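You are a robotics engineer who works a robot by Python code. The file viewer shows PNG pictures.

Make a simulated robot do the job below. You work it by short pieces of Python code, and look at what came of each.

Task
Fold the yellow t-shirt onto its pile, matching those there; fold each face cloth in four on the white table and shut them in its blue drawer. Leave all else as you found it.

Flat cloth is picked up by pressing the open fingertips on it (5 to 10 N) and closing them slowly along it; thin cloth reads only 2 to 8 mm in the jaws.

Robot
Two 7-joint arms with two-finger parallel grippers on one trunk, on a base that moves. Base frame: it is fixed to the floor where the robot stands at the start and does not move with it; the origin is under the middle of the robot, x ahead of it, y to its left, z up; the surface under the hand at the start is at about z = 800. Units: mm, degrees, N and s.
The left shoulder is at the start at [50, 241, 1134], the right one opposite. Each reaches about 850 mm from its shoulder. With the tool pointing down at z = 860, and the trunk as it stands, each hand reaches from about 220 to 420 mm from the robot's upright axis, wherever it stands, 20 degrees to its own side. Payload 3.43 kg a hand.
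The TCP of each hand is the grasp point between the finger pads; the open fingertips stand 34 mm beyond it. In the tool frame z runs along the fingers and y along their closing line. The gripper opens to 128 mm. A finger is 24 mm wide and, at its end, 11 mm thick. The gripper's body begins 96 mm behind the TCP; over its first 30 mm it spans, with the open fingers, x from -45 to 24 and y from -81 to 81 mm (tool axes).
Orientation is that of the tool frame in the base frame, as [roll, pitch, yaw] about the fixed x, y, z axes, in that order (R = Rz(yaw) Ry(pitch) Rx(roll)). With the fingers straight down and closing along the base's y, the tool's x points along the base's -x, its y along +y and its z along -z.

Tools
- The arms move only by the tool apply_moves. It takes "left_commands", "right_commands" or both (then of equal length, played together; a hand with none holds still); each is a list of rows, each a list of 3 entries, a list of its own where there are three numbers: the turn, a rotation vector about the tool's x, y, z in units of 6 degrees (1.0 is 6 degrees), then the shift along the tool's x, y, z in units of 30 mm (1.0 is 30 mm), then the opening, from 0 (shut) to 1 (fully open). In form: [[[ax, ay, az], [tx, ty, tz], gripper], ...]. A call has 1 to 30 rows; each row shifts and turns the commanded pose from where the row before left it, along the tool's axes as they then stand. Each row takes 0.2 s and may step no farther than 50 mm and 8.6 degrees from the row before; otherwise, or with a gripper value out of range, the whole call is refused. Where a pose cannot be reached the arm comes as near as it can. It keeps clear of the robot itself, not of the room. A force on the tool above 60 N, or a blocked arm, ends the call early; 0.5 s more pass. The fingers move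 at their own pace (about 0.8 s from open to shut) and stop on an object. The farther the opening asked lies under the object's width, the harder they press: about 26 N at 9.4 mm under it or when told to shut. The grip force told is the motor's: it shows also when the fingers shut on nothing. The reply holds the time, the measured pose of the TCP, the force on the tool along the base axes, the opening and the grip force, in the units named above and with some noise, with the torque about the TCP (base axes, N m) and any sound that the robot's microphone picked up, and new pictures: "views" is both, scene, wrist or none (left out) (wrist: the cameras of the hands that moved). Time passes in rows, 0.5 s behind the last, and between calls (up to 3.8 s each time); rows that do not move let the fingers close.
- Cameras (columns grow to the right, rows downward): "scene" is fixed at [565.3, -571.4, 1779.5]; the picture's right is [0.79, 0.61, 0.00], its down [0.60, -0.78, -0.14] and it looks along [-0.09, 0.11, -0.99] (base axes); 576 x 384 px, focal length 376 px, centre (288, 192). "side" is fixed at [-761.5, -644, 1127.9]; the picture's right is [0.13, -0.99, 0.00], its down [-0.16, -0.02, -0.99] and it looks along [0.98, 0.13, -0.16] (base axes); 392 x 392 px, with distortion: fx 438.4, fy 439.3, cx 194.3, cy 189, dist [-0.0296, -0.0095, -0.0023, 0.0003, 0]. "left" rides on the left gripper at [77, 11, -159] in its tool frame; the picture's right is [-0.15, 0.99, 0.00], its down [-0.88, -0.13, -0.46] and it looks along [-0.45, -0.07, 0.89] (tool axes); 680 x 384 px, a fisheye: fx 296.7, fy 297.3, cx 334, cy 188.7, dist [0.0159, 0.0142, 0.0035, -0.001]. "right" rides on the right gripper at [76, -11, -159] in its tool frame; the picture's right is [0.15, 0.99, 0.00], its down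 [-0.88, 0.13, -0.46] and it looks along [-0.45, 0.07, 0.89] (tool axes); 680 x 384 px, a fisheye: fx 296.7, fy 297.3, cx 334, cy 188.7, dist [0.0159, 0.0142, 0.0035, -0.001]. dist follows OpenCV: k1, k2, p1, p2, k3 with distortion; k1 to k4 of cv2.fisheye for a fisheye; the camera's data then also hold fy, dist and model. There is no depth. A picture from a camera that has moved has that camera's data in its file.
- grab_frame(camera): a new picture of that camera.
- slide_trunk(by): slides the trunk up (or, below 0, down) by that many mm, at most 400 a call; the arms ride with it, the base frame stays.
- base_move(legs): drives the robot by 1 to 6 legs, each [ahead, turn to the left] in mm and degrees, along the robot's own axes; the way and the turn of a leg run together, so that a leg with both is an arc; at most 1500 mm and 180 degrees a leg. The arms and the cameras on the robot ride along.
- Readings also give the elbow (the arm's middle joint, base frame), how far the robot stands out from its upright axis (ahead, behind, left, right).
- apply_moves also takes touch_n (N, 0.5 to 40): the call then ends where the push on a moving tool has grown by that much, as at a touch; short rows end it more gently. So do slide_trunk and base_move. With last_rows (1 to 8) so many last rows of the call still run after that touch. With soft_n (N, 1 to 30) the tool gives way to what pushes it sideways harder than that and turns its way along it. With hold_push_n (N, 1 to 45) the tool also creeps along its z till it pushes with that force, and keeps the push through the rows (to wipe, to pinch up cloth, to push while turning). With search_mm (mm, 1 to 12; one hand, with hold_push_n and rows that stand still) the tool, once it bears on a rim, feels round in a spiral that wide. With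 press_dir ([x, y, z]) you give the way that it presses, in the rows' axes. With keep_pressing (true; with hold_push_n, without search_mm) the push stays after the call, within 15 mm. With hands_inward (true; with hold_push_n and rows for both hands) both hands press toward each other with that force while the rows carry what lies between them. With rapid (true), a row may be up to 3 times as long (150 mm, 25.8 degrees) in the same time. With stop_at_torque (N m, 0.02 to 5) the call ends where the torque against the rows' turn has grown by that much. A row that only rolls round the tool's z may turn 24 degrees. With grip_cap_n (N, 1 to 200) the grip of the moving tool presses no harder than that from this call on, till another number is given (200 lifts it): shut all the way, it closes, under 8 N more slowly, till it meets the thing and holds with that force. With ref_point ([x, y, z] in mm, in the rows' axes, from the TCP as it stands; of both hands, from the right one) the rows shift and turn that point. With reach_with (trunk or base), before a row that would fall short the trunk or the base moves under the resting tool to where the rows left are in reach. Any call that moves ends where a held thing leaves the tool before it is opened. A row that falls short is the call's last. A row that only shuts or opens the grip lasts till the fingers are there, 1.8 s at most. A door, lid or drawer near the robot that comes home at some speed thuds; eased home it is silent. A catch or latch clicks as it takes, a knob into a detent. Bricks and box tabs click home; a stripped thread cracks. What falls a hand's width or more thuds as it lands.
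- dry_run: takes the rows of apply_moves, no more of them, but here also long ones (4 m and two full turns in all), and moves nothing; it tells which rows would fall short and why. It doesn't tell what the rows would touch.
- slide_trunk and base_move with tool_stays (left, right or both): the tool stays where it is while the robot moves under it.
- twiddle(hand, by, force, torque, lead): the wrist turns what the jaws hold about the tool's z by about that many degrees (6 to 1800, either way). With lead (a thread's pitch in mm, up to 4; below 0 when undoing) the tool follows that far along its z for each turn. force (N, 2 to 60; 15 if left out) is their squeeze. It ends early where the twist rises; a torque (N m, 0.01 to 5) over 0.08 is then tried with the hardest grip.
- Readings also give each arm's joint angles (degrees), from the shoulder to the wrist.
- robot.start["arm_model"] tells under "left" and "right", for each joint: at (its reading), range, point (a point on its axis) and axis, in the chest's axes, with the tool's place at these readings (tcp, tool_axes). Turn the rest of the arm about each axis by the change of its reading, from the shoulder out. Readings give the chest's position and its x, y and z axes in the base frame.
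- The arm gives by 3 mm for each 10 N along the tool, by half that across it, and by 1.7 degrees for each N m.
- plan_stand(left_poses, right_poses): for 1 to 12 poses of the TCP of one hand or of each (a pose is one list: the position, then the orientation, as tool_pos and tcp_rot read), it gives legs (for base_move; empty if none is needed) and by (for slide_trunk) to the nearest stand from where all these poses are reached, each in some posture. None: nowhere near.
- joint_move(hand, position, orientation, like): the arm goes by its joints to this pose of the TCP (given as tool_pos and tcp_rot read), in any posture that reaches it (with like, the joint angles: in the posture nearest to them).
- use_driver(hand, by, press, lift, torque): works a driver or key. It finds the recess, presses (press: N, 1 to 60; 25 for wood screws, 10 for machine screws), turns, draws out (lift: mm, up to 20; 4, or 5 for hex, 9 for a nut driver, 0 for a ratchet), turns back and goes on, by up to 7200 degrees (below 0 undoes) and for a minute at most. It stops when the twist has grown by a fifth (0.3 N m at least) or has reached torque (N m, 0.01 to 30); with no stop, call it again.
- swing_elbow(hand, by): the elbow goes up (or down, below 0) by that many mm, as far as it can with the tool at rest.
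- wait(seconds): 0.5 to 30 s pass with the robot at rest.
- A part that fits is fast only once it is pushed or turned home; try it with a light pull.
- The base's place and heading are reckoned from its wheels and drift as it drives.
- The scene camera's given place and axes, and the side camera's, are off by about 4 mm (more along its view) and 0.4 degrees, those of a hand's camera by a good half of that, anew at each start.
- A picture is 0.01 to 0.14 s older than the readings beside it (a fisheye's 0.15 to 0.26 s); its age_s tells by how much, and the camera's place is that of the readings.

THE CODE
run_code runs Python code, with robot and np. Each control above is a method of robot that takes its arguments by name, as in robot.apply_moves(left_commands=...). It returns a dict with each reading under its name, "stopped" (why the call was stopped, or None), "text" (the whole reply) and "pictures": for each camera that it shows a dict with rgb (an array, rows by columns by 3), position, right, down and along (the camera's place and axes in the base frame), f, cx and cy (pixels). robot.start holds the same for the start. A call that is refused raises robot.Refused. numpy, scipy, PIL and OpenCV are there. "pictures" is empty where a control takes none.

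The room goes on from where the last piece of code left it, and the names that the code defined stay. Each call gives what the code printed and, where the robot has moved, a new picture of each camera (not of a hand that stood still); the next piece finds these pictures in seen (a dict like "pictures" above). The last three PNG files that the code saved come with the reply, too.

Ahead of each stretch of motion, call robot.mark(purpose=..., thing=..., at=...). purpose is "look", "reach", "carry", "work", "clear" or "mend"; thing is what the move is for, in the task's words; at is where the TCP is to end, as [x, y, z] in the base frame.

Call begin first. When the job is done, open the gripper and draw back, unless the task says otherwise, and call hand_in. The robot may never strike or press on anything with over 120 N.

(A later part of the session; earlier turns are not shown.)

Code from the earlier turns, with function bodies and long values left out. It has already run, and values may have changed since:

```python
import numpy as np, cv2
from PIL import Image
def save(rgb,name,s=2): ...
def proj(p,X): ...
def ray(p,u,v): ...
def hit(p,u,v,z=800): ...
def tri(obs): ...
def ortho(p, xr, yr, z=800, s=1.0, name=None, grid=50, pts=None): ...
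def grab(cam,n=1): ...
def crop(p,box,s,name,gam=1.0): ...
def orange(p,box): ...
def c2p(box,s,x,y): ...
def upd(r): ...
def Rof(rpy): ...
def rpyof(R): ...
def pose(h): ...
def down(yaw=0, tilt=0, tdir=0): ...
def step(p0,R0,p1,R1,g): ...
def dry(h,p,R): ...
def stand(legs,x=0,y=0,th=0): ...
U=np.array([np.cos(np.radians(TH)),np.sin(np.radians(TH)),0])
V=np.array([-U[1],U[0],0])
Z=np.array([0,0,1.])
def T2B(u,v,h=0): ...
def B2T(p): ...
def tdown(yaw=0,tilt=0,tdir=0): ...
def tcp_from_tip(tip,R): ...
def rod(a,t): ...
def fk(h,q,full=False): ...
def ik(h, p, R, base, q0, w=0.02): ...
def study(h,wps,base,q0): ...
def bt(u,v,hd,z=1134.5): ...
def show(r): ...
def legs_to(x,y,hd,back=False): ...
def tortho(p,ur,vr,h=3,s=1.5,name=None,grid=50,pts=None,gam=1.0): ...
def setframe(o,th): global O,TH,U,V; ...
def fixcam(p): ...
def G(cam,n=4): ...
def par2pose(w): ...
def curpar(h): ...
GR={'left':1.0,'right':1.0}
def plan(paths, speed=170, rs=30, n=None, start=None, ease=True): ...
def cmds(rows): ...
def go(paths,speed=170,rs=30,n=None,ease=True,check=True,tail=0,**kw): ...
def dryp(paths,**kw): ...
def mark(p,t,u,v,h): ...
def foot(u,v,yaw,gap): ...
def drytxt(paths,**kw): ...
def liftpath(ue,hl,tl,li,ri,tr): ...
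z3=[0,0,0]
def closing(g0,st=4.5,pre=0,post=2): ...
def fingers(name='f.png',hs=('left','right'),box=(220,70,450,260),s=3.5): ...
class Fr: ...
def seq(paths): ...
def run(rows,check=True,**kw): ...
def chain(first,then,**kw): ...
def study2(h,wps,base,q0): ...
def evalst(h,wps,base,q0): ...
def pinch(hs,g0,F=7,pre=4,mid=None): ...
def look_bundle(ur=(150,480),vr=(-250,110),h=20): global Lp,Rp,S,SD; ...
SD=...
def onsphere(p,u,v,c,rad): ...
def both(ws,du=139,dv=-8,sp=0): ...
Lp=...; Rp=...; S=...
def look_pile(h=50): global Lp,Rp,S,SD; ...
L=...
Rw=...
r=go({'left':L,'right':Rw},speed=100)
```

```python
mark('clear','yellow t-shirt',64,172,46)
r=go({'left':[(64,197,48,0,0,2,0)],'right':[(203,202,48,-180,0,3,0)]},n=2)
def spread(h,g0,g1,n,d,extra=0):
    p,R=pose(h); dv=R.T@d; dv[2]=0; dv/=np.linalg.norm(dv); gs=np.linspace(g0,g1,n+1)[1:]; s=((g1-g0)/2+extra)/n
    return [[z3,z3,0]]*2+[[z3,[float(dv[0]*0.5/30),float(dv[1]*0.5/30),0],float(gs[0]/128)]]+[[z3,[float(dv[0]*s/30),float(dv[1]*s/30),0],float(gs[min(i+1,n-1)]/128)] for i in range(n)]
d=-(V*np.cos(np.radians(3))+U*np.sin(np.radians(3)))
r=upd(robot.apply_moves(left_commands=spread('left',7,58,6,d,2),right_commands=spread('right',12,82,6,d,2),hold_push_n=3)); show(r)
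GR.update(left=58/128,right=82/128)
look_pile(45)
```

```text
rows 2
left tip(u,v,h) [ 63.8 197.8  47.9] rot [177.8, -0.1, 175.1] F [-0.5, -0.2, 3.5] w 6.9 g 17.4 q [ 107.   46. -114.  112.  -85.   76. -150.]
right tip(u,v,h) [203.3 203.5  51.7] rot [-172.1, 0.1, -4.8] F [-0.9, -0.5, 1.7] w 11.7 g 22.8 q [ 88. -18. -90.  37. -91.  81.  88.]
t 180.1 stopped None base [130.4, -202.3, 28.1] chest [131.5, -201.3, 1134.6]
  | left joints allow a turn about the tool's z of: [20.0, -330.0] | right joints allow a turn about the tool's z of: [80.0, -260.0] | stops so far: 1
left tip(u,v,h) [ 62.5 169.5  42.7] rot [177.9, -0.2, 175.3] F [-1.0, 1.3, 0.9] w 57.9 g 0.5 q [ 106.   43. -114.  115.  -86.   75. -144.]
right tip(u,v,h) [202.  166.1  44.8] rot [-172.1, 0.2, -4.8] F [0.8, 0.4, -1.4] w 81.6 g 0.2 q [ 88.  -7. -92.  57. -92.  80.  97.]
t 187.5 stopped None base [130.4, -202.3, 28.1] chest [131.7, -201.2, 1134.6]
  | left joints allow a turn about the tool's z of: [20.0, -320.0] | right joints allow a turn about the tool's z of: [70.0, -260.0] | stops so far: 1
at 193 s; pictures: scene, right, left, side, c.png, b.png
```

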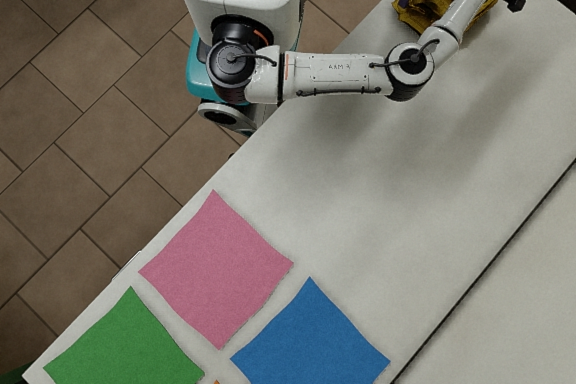

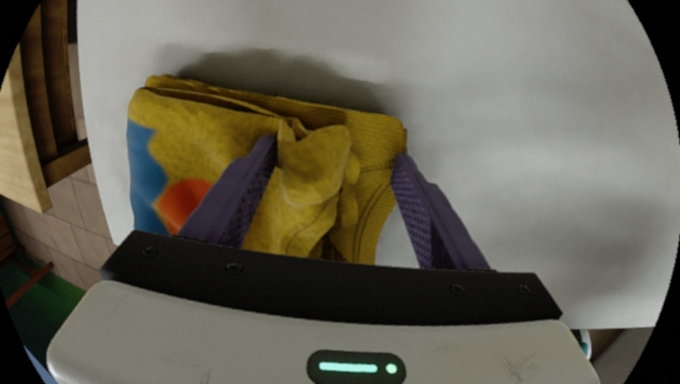

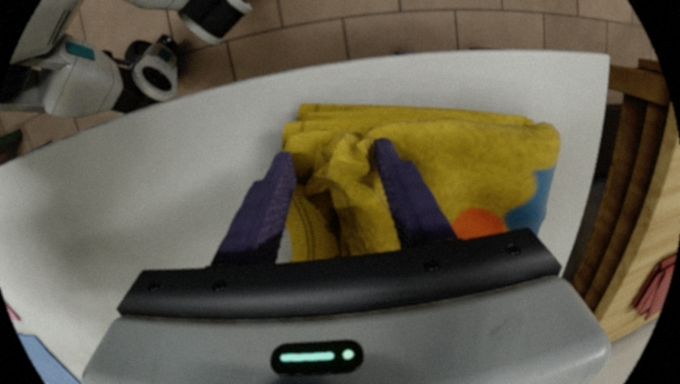

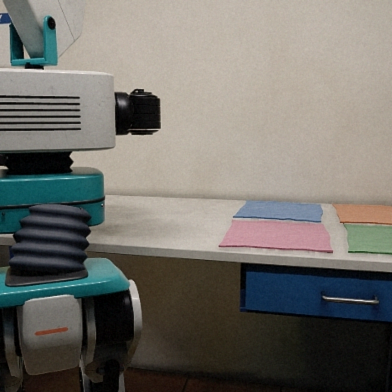

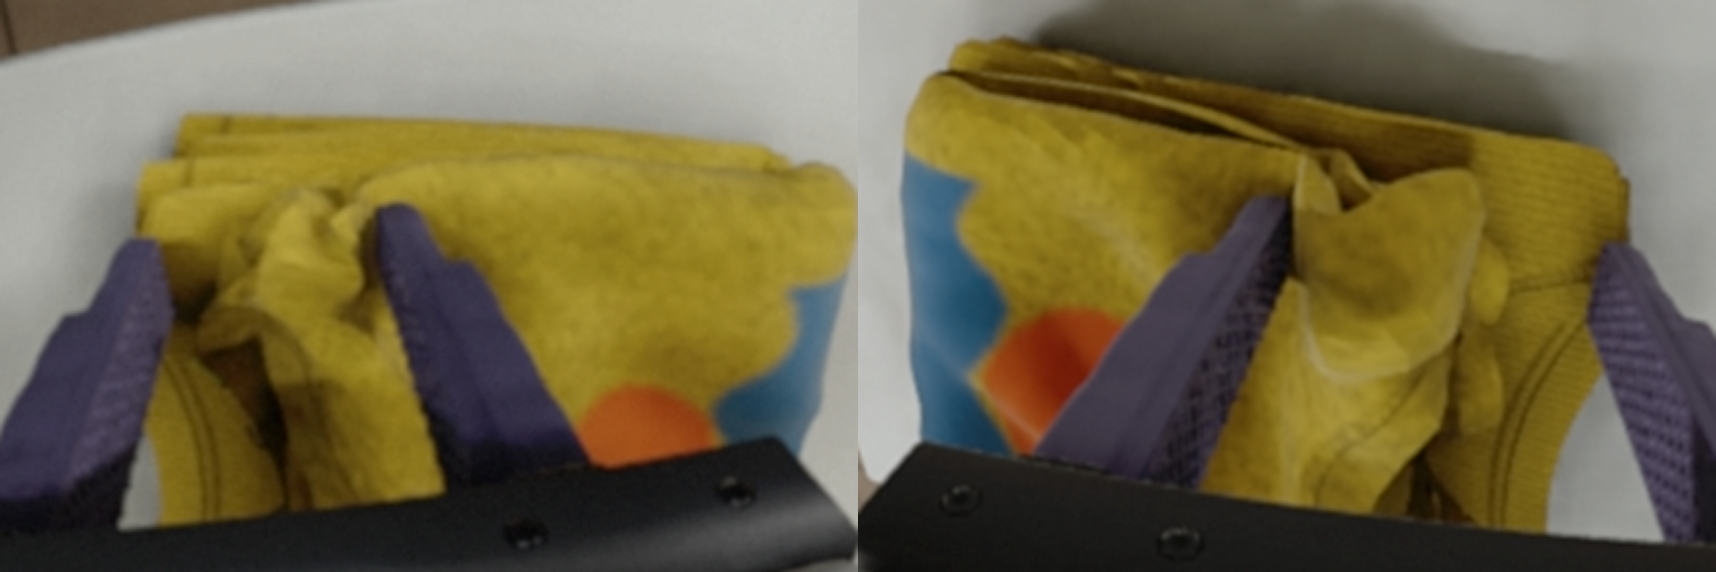

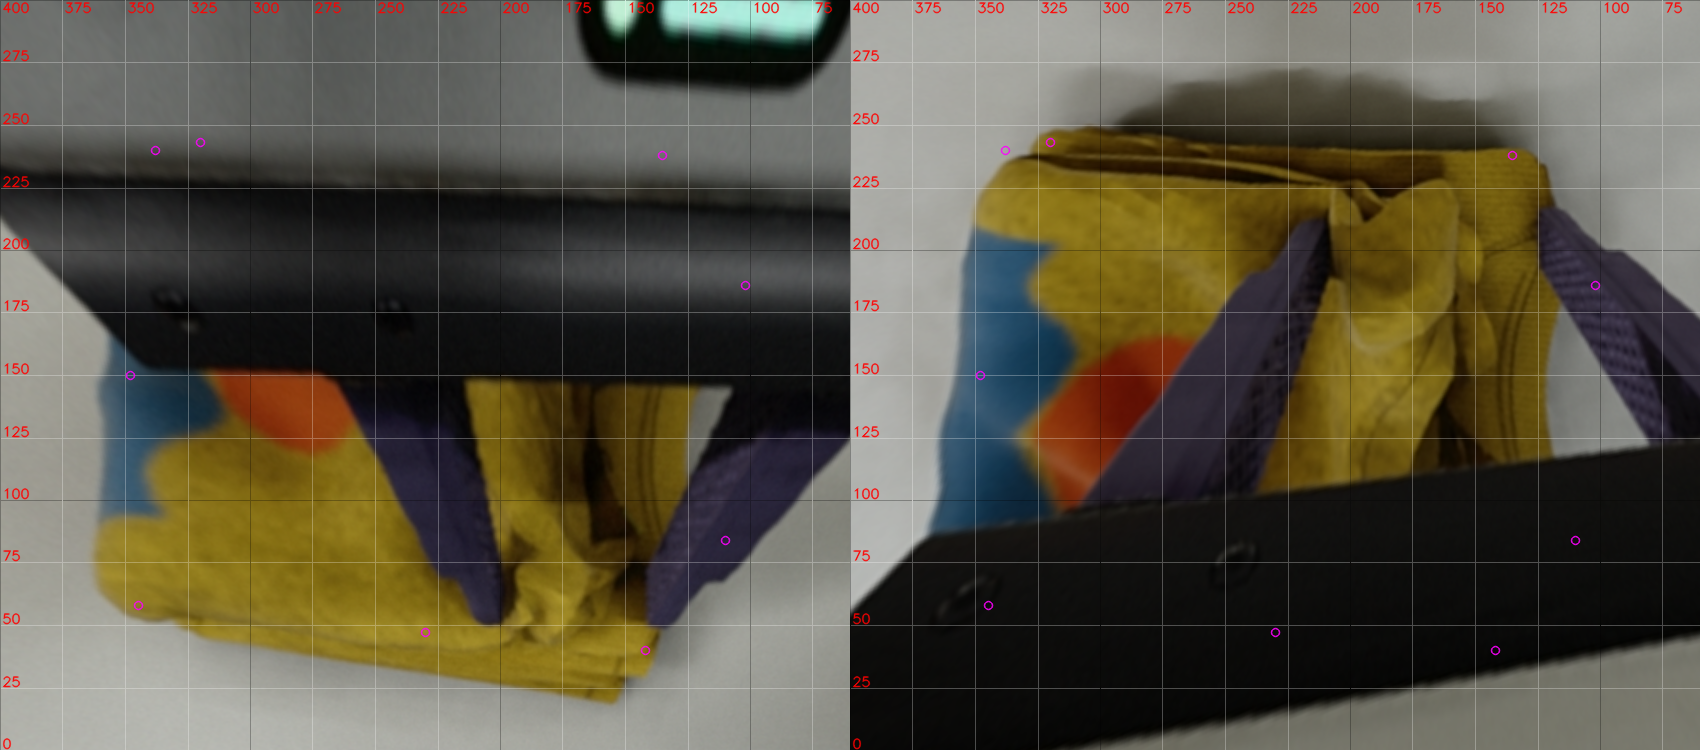

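```python
mark('mend','yellow t-shirt',64,172,95)
r=go({'left':[(63,171,70,0,0,2,58),(63,176,98,0,0,2,50)],'right':[(202,168,72,-180,0,8,82),(202,174,100,-180,0,6,56)]},speed=70)
if r:
    look_pile(55)
    crop(S,(380,0,520,70),10,'a.png',0.8)
```

```text
rows 6
left tip(u,v,h) [ 62.5 176.4  98.1] rot [178.3, 0.2, 175.3] F [-1.5, -0.6, -0.8] w 51.6 g 0.1 q [ 111.   46. -109.  115.  -80.   82. -147.]
right tip(u,v,h) [201.2 173.7  99.6] rot [-174.0, -0.3, -4.7] F [1.3, -1.2, -1.7] w 56.4 g 0.1 q [ 94. -11. -89.  50. -88.  87.  94.]
t 196.2 stopped None base [130.4, -202.3, 28.1] chest [131.7, -201.2, 1134.6]
  | left joints allow a turn about the tool's z of: [20.0, -330.0] | right joints allow a turn about the tool's z of: [80.0, -260.0] | stops so far: 1
at 196 s; pictures: scene, right, left, side, c.png, b.png, a.png
```

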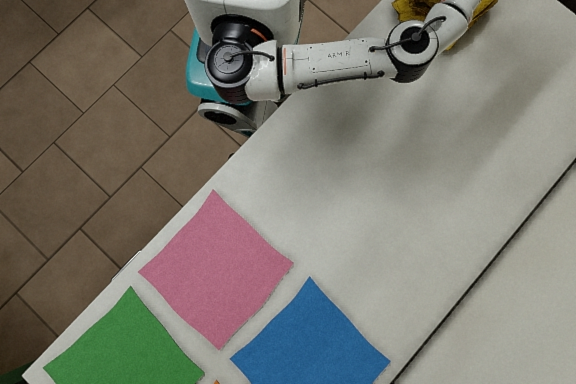

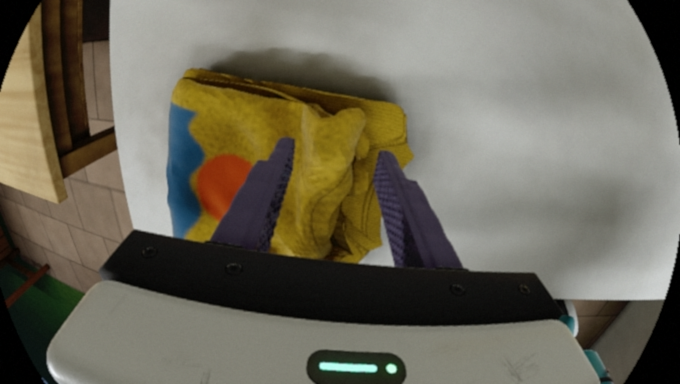

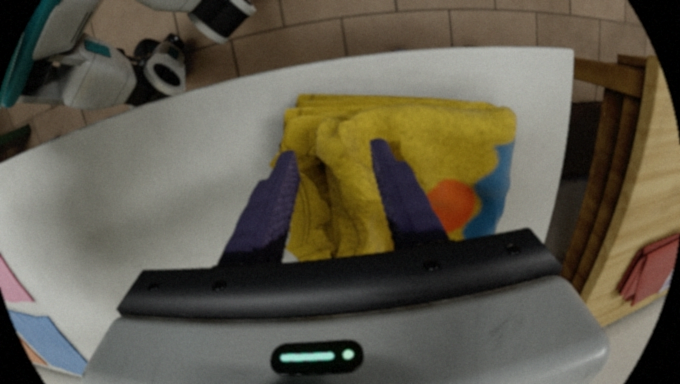

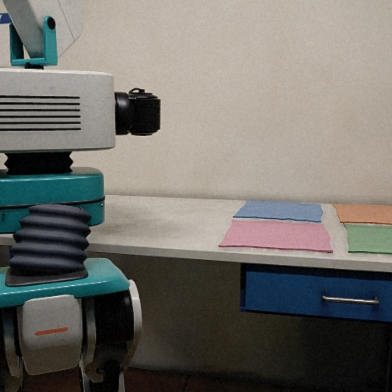

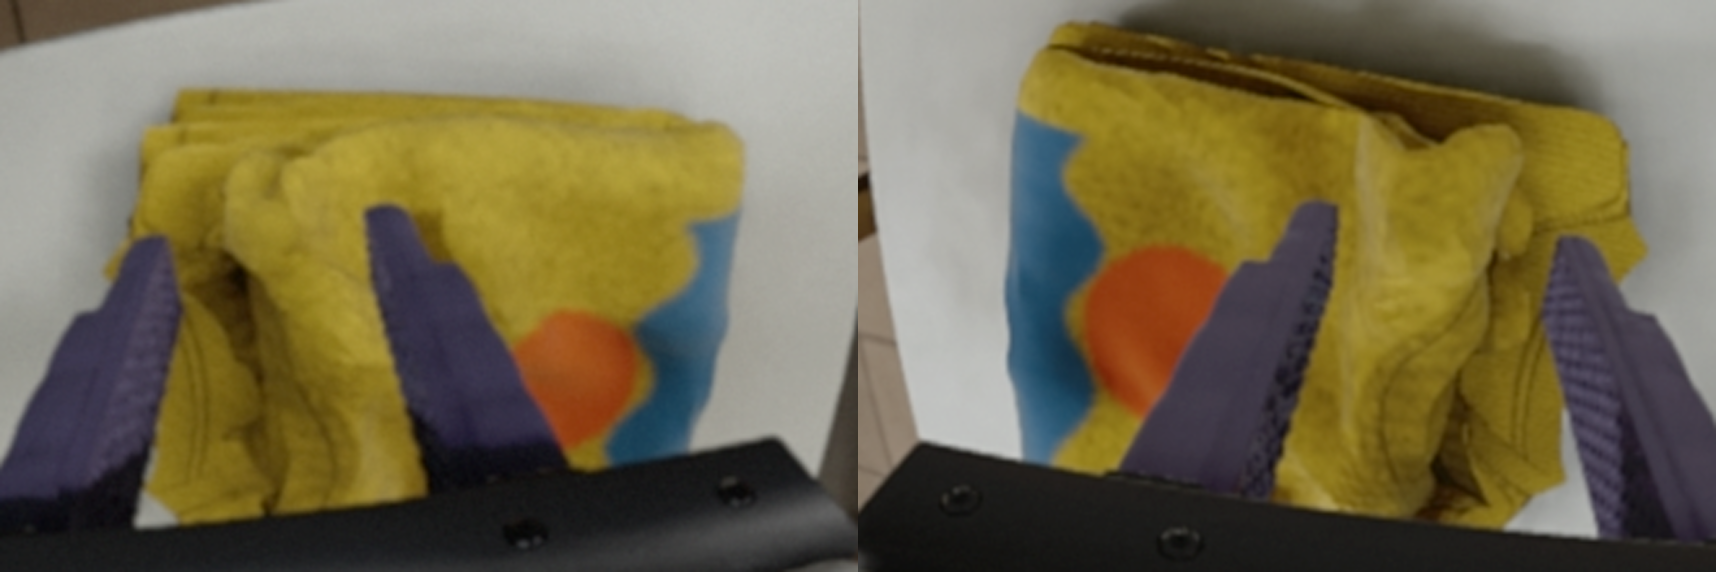

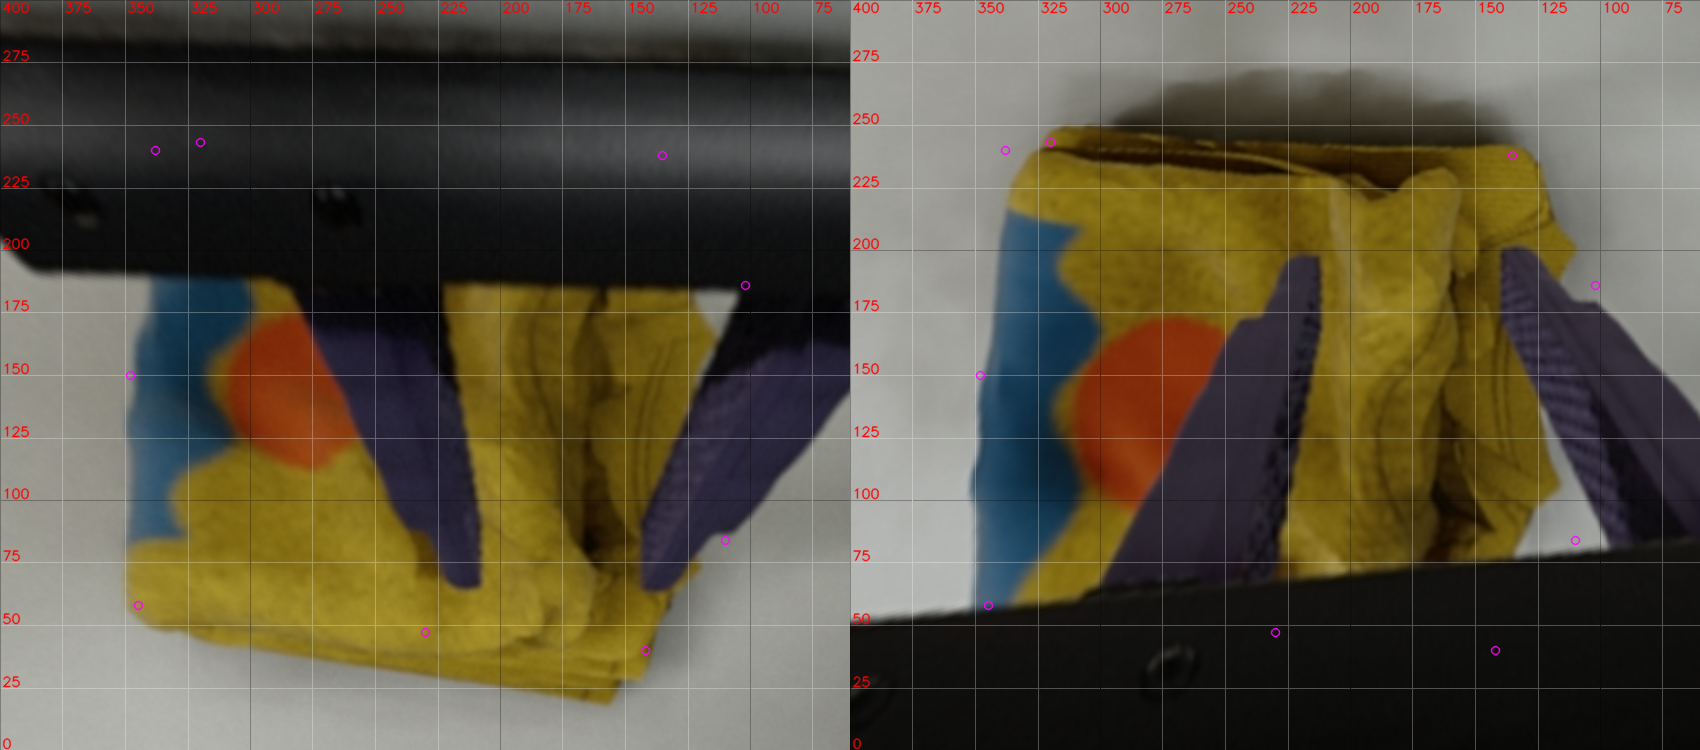

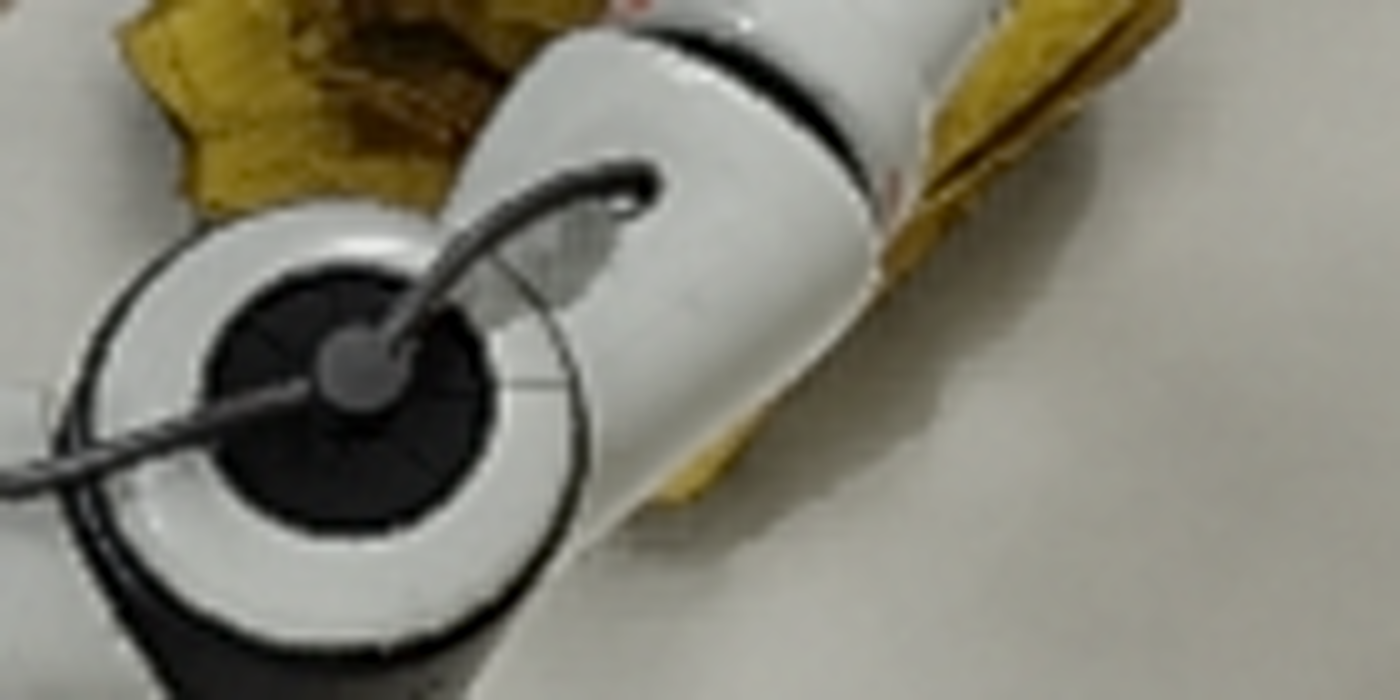

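```python
mark('look','yellow t-shirt',135,105,95)
r=go({'left':[(85,140,110,35,0,12,70),(135,105,95,85,0,32,100)],'right':[(270,120,110,-170,0,5,40),(350,40,110,-150,0,0,30)]},speed=140,rs=40)
if r:
    Lp=G('left',6); S=G('scene',8); Rp=G('right')
    crop(Lp,(190,40,490,280),4.5,'a.png',0.75)
    crop(S,(385,0,515,65),11,'b.png',0.7)
```

```text
rows 14
left tip(u,v,h) [135.2 104.   95.1] rot [177.1, 32.0, -100.6] F [-1.9, 0.3, 0.4] w 98.7 g 0.0 q [ 115.    3. -117.  104.  -86.   89.  -34.]
right tip(u,v,h) [350.5  40.4 109.7] rot [179.9, 0.3, 25.4] F [-0.3, -2.4, -1.3] w 31.5 g 0.0 q [ 94.  10. -89.  55. -87.  94.  48.]
t 199.6 stopped None base [130.4, -202.3, 28.1] chest [131.7, -201.3, 1135.1]
  | left joints allow a turn about the tool's z of: [130.0, -210.0] | right joints allow a turn about the tool's z of: [120.0, -220.0] | stops so far: 1
at 200 s; pictures: scene, right, left, side, a.png, b.png
```

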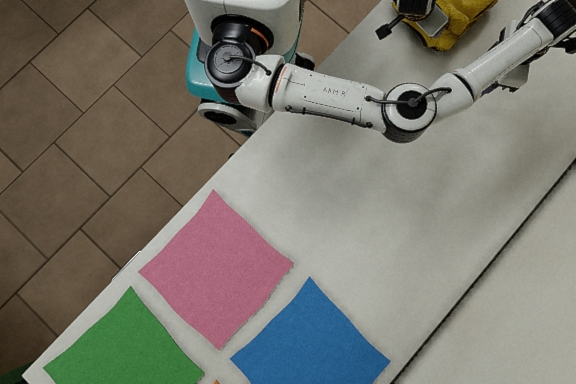

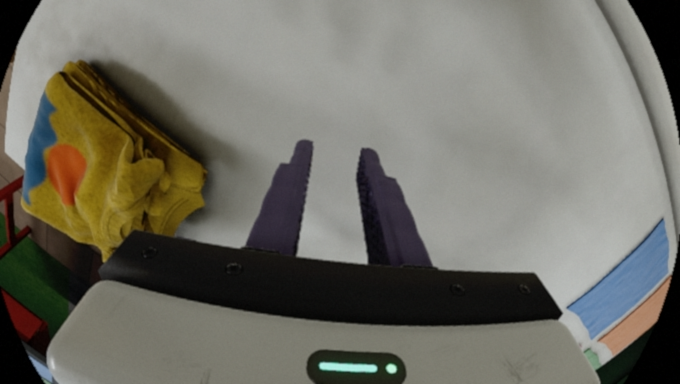

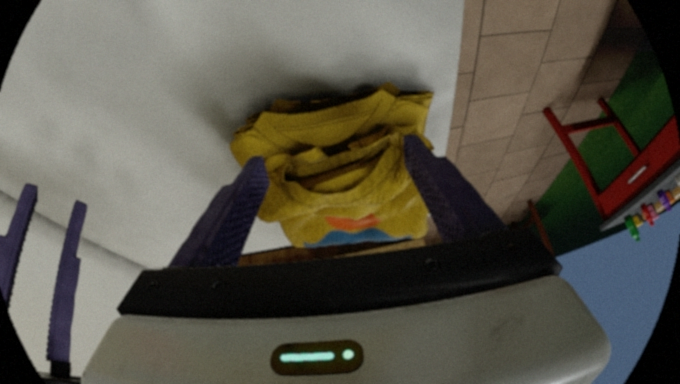

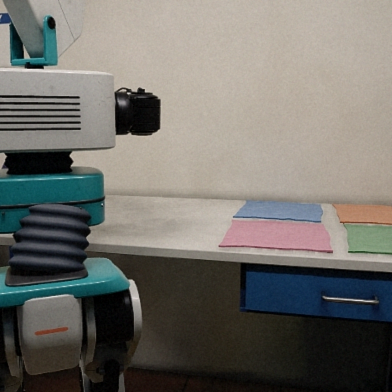

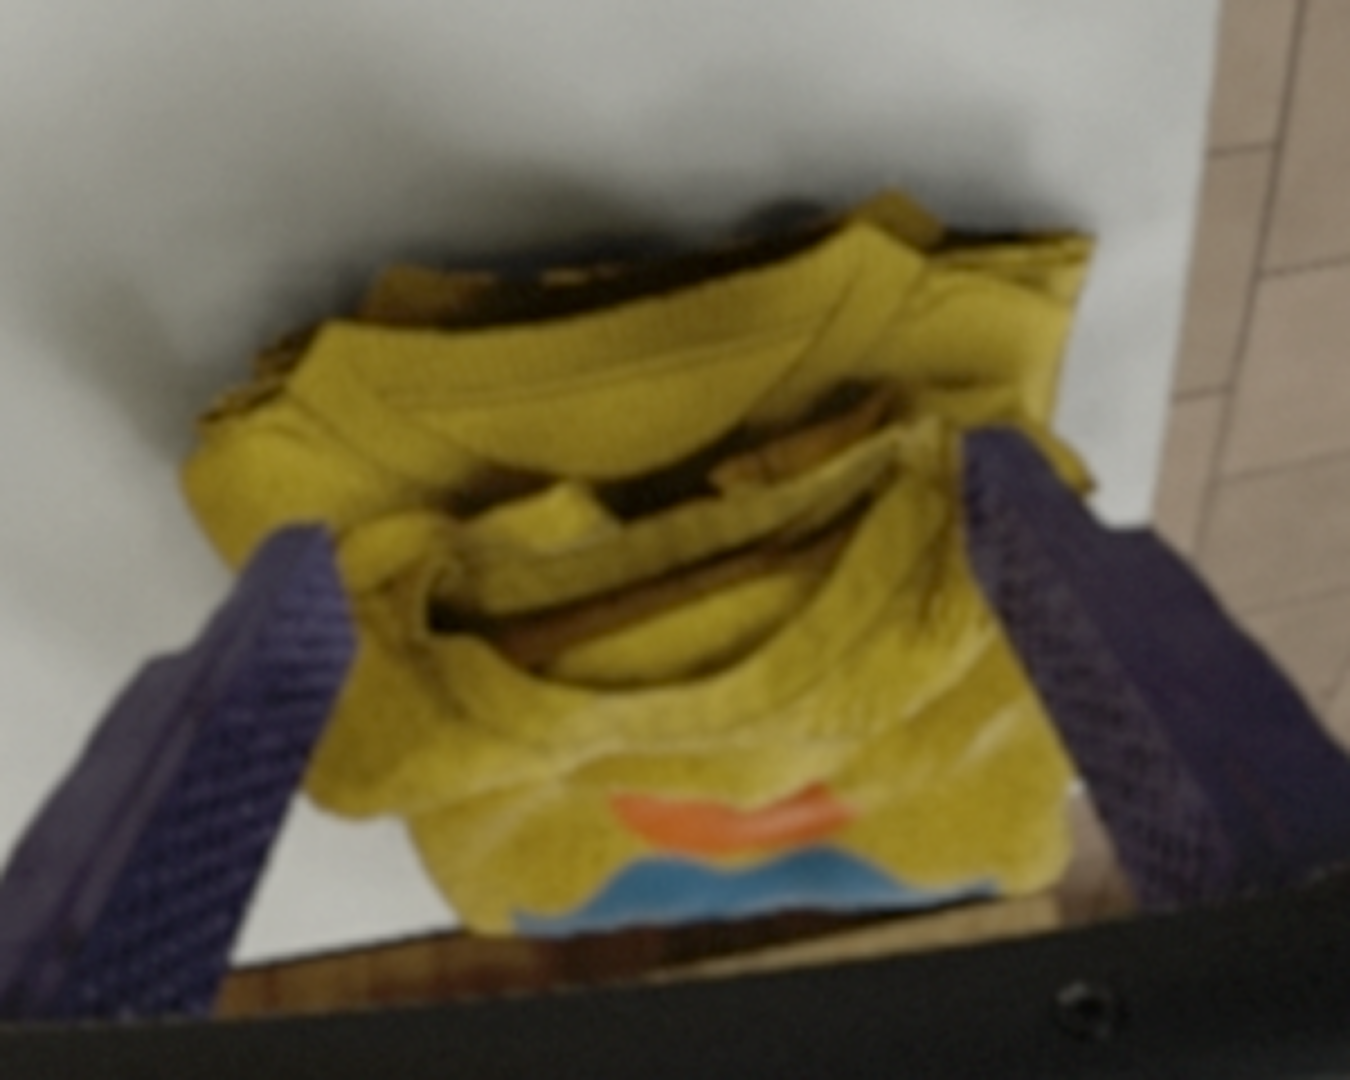

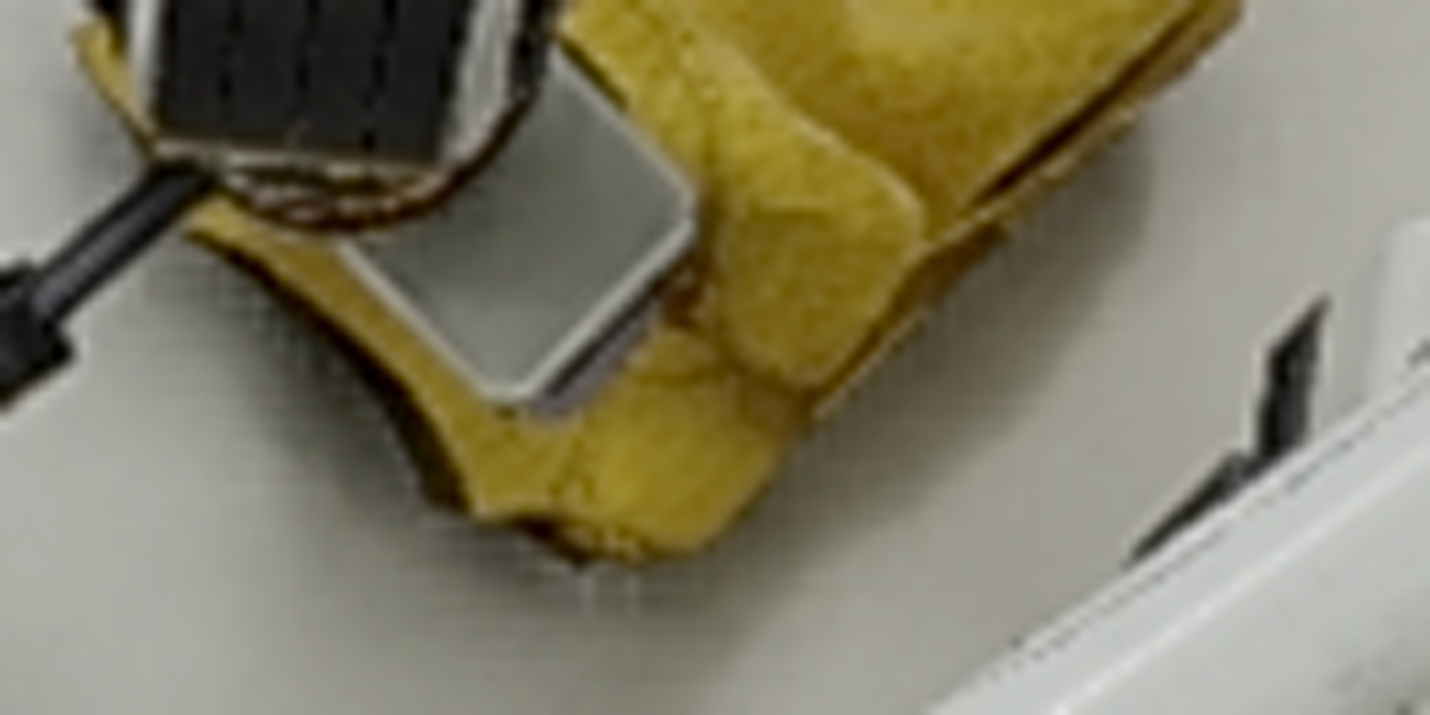

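```python
def persp(p,target,up,fov=45,size=(1200,900),name=None,gam=0.75):
    o=np.asarray(p['position']); z=target-o; z/=np.linalg.norm(z); x=np.cross(z,up); x/=np.linalg.norm(x); y=np.cross(z,x)
    f=size[0]/2/np.tan(np.radians(fov/2)); uu,vv=np.meshgrid(np.arange(size[0])-size[0]/2,np.arange(size[1])-size[1]/2)
    X=o+100*(uu[...,None]/f*x+vv[...,None]/f*y+z); uv=proj(p,X).astype(np.float32)
    im=cv2.remap(p['rgb'],uv[...,0],uv[...,1],cv2.INTER_CUBIC); im=(255*(im/255.)**gam).astype(np.uint8)
    bl=cv2.GaussianBlur(im,(0,0),6); im=cv2.addWeighted(im,1.8,bl,-0.8,0)
    if name: Image.fromarray(im).save(name)
    return dict(rgb=im,position=o,right=x,down=y,along=z,f=f,cx=size[0]/2,cy=size[1]/2)
Rp=G('right',8)
VR=persp(Rp,T2B(160,215,50),Z,46,name='a.png'); VL=persp(Lp,T2B(140,190,50),Z,56,name='b.png')
print(B2T(VR['position']),B2T(VL['position']))
```

```text
[411.53852153  89.3069287  303.1       ] [116.88127036 -62.18064284 218.6       ]
at 200 s; pictures: a.png, b.png
```

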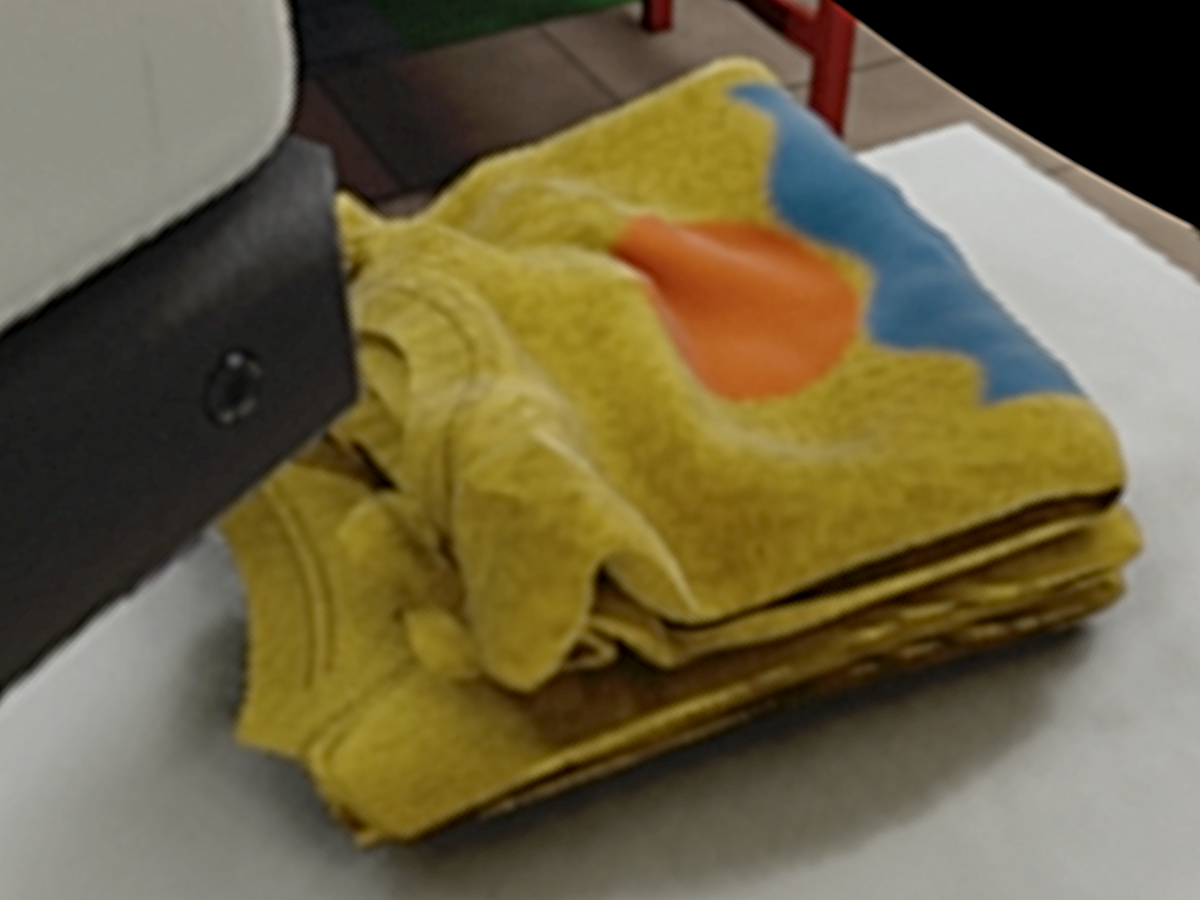

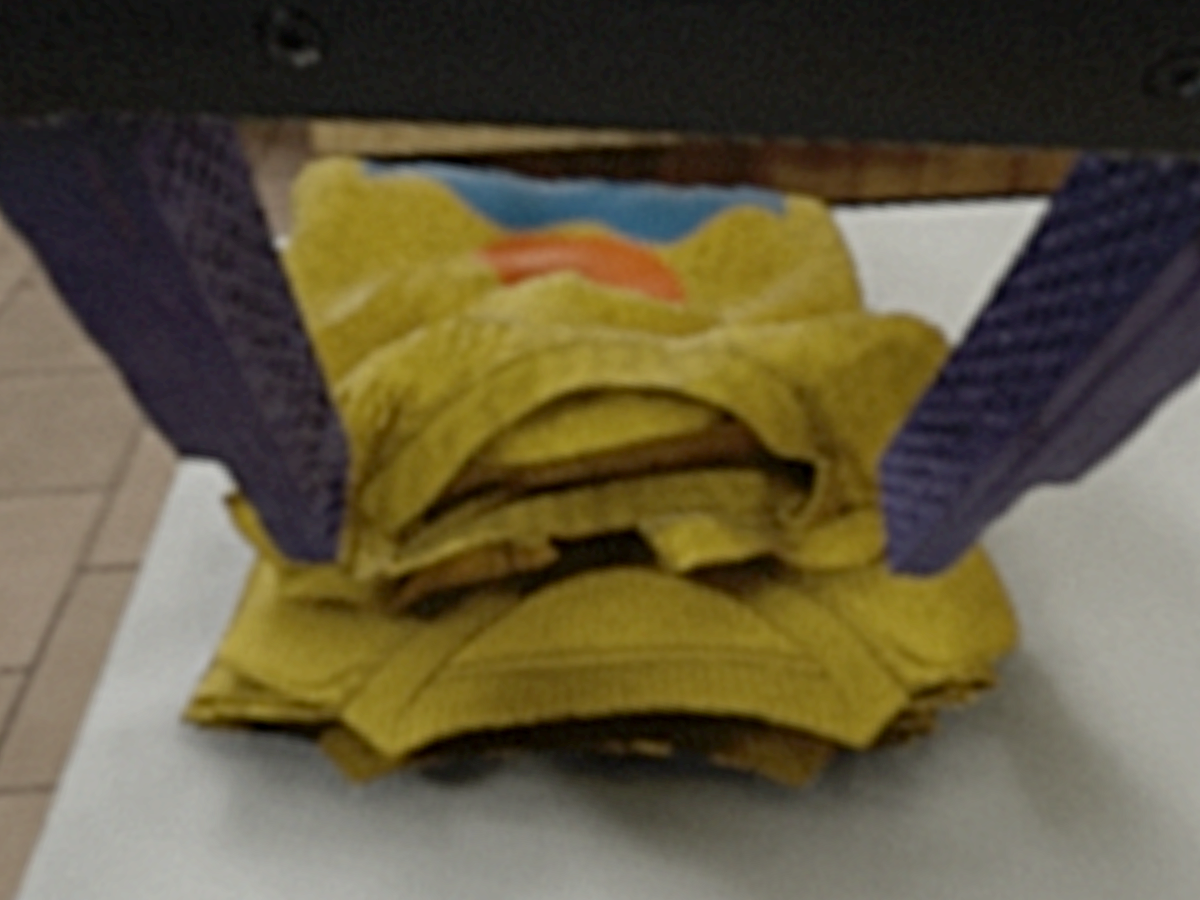

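```python
def t2(n,a,b,A=None,B=None):
    X,e=tri([(A or VR,*a),(B or VL,*b)]); print(n,np.round(B2T(X)),np.round(np.abs(e).max()))
t2('far flap tab',(345,545),(682,570)); t2('hem far tab',(405,615),(790,562)); t2('blue far',(990,400),(785,205)); t2('blue near',(730,93),(362,168))
t2('neck apex',(400,345),(620,388)); t2('pile collar far',(238,742),(862,748)); t2('pile shoulder',(415,835),(1015,640)); t2('sun apex',(862,285),(580,232))
t2('far ridge top',(610,545),(915,320)); t2('collar far tip',(440,555),(785,525))
SV=persp(S,T2B(160,170,50),Z,14,name=None)
for h in (40,50,60,70): print(h,'shoulder tip',np.round(B2T(hit(VR,525,690,800+h))),np.round(B2T(hit(S,*c2p((385,0),11,805,388),800+h))),'ridge',np.round(B2T(hit(VR,608,560,815+h))),np.round(B2T(hit(S,*c2p((385,0),11,922,220),815+h))))
for h in (35,45,55): print(h,'near',[np.round(B2T(hit(VL,*q,800+h))) for q in((228,495),(290,597),(400,605),(545,560),(360,575))])
```

```text
far flap tab [156. 144.  44.] 3.0
hem far tab [184. 150.  41.] 0.0
blue far [213. 297.  75.] 2.0
blue near [ 71. 304.  91.] 3.0
neck apex [141. 168.  85.] 11.0
pile collar far [190. 103.  25.] 0.0
pile shoulder [235. 131.  28.] 3.0
sun apex [144. 308.  63.] 1.0
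far ridge top [222. 187.  85.] 7.0
collar far tip [181. 159.  50.] 16.0
40 shoulder tip [217. 167.  40.] [230. 173.  40.] ridge [201. 196.  55.] [224. 215.  55.]
50 shoulder tip [225. 164.  50.] [230. 166.  50.] ridge [210. 192.  65.] [224. 207.  65.]
60 shoulder tip [232. 161.  60.] [231. 158.  60.] ridge [218. 188.  75.] [225. 198.  75.]
70 shoulder tip [239. 158.  70.] [231. 150.  70.] ridge [227. 184.  85.] [226. 190.  85.]
35 near [array([ 37., 199.,  35.]), array([ 60., 155.,  35.]), array([ 87., 149.,  35.]), array([123., 163.,  35.]), array([ 77., 161.,  35.])]
45 near [array([ 42., 185.,  45.]), array([ 63., 143.,  45.]), array([ 89., 138.,  45.]), array([123., 151.,  45.]), array([ 79., 149.,  45.])]
55 near [array([ 46., 171.,  55.]), array([ 66., 131.,  55.]), array([ 91., 126.,  55.]), array([123., 139.,  55.]), array([ 81., 137.,  55.])]
at 200 s; pictures: none, as the robot has not moved
```

```python
mark('mend','yellow t-shirt',146,288,50)
pth={'left':[(140,170,128,85,0,18,98),(146,270,118,85,0,-2,96),(146,288,88,85,0,-6,96)],
     'right':[(300,50,110,-130,0,4,60),(190,105,100,-103,0,10,90),(129,146,72,-95,0,12,95)]}
r=go(pth,speed=130,rs=36)
if r:
    r=upd(robot.apply_moves(left_commands=[[z3,[0,0,0.45],96/128]]*1+[[z3,z3,96/128]]*7,hold_push_n=6,keep_pressing=True)); show(r)
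    Lp=G('left',6); Rp=G('right',6)
    VL=persp(Lp,T2B(140,230,50),V,70,name='a.png'); VR=persp(Rp,T2B(135,160,40),V,60,name='b.png')
```

```text
rows 13
left tip(u,v,h) [146.5 288.2  87.4] rot [-179.9, -5.9, -99.9] F [-1.0, -0.1, 0.8] w 95.7 g 0.0 q [ 104.   37. -110.   74.  -70.   83.  -95.]
right tip(u,v,h) [128.8 146.7  71.8] rot [-179.3, -11.9, 79.8] F [-0.5, -1.3, -0.1] w 94.2 g 0.0 q [ 90.  -2. -90.  80. -96.  80.  31.]
t 202.6 stopped None base [130.4, -202.3, 28.0] chest [131.7, -201.2, 1135.2]
  | left joints allow a turn about the tool's z of: [80.0, -280.0] | right joints allow a turn about the tool's z of: [140.0, -200.0] | stops so far: 1
left tip(u,v,h) [146.2 286.4  66.8] rot [-179.9, -5.8, -99.9] F [-0.3, 0.6, 1.6] w 95.7 g 0.2 q [ 102.   37. -110.   74.  -71.   81.  -94.]
right tip(u,v,h) [129.1 146.5  72. ] rot [-179.3, -12.0, 79.8] F [-0.4, -1.3, 0.0] w 94.2 g 0.0 q [ 90.  -2. -90.  80. -96.  80.  31.]
t 204.6 stopped None base [130.4, -202.3, 28.1] chest [131.7, -201.2, 1135.2]
  | left joints allow a turn about the tool's z of: [80.0, -270.0] | stops so far: 1
at 205 s; pictures: scene, right, left, side, a.png, b.png
```

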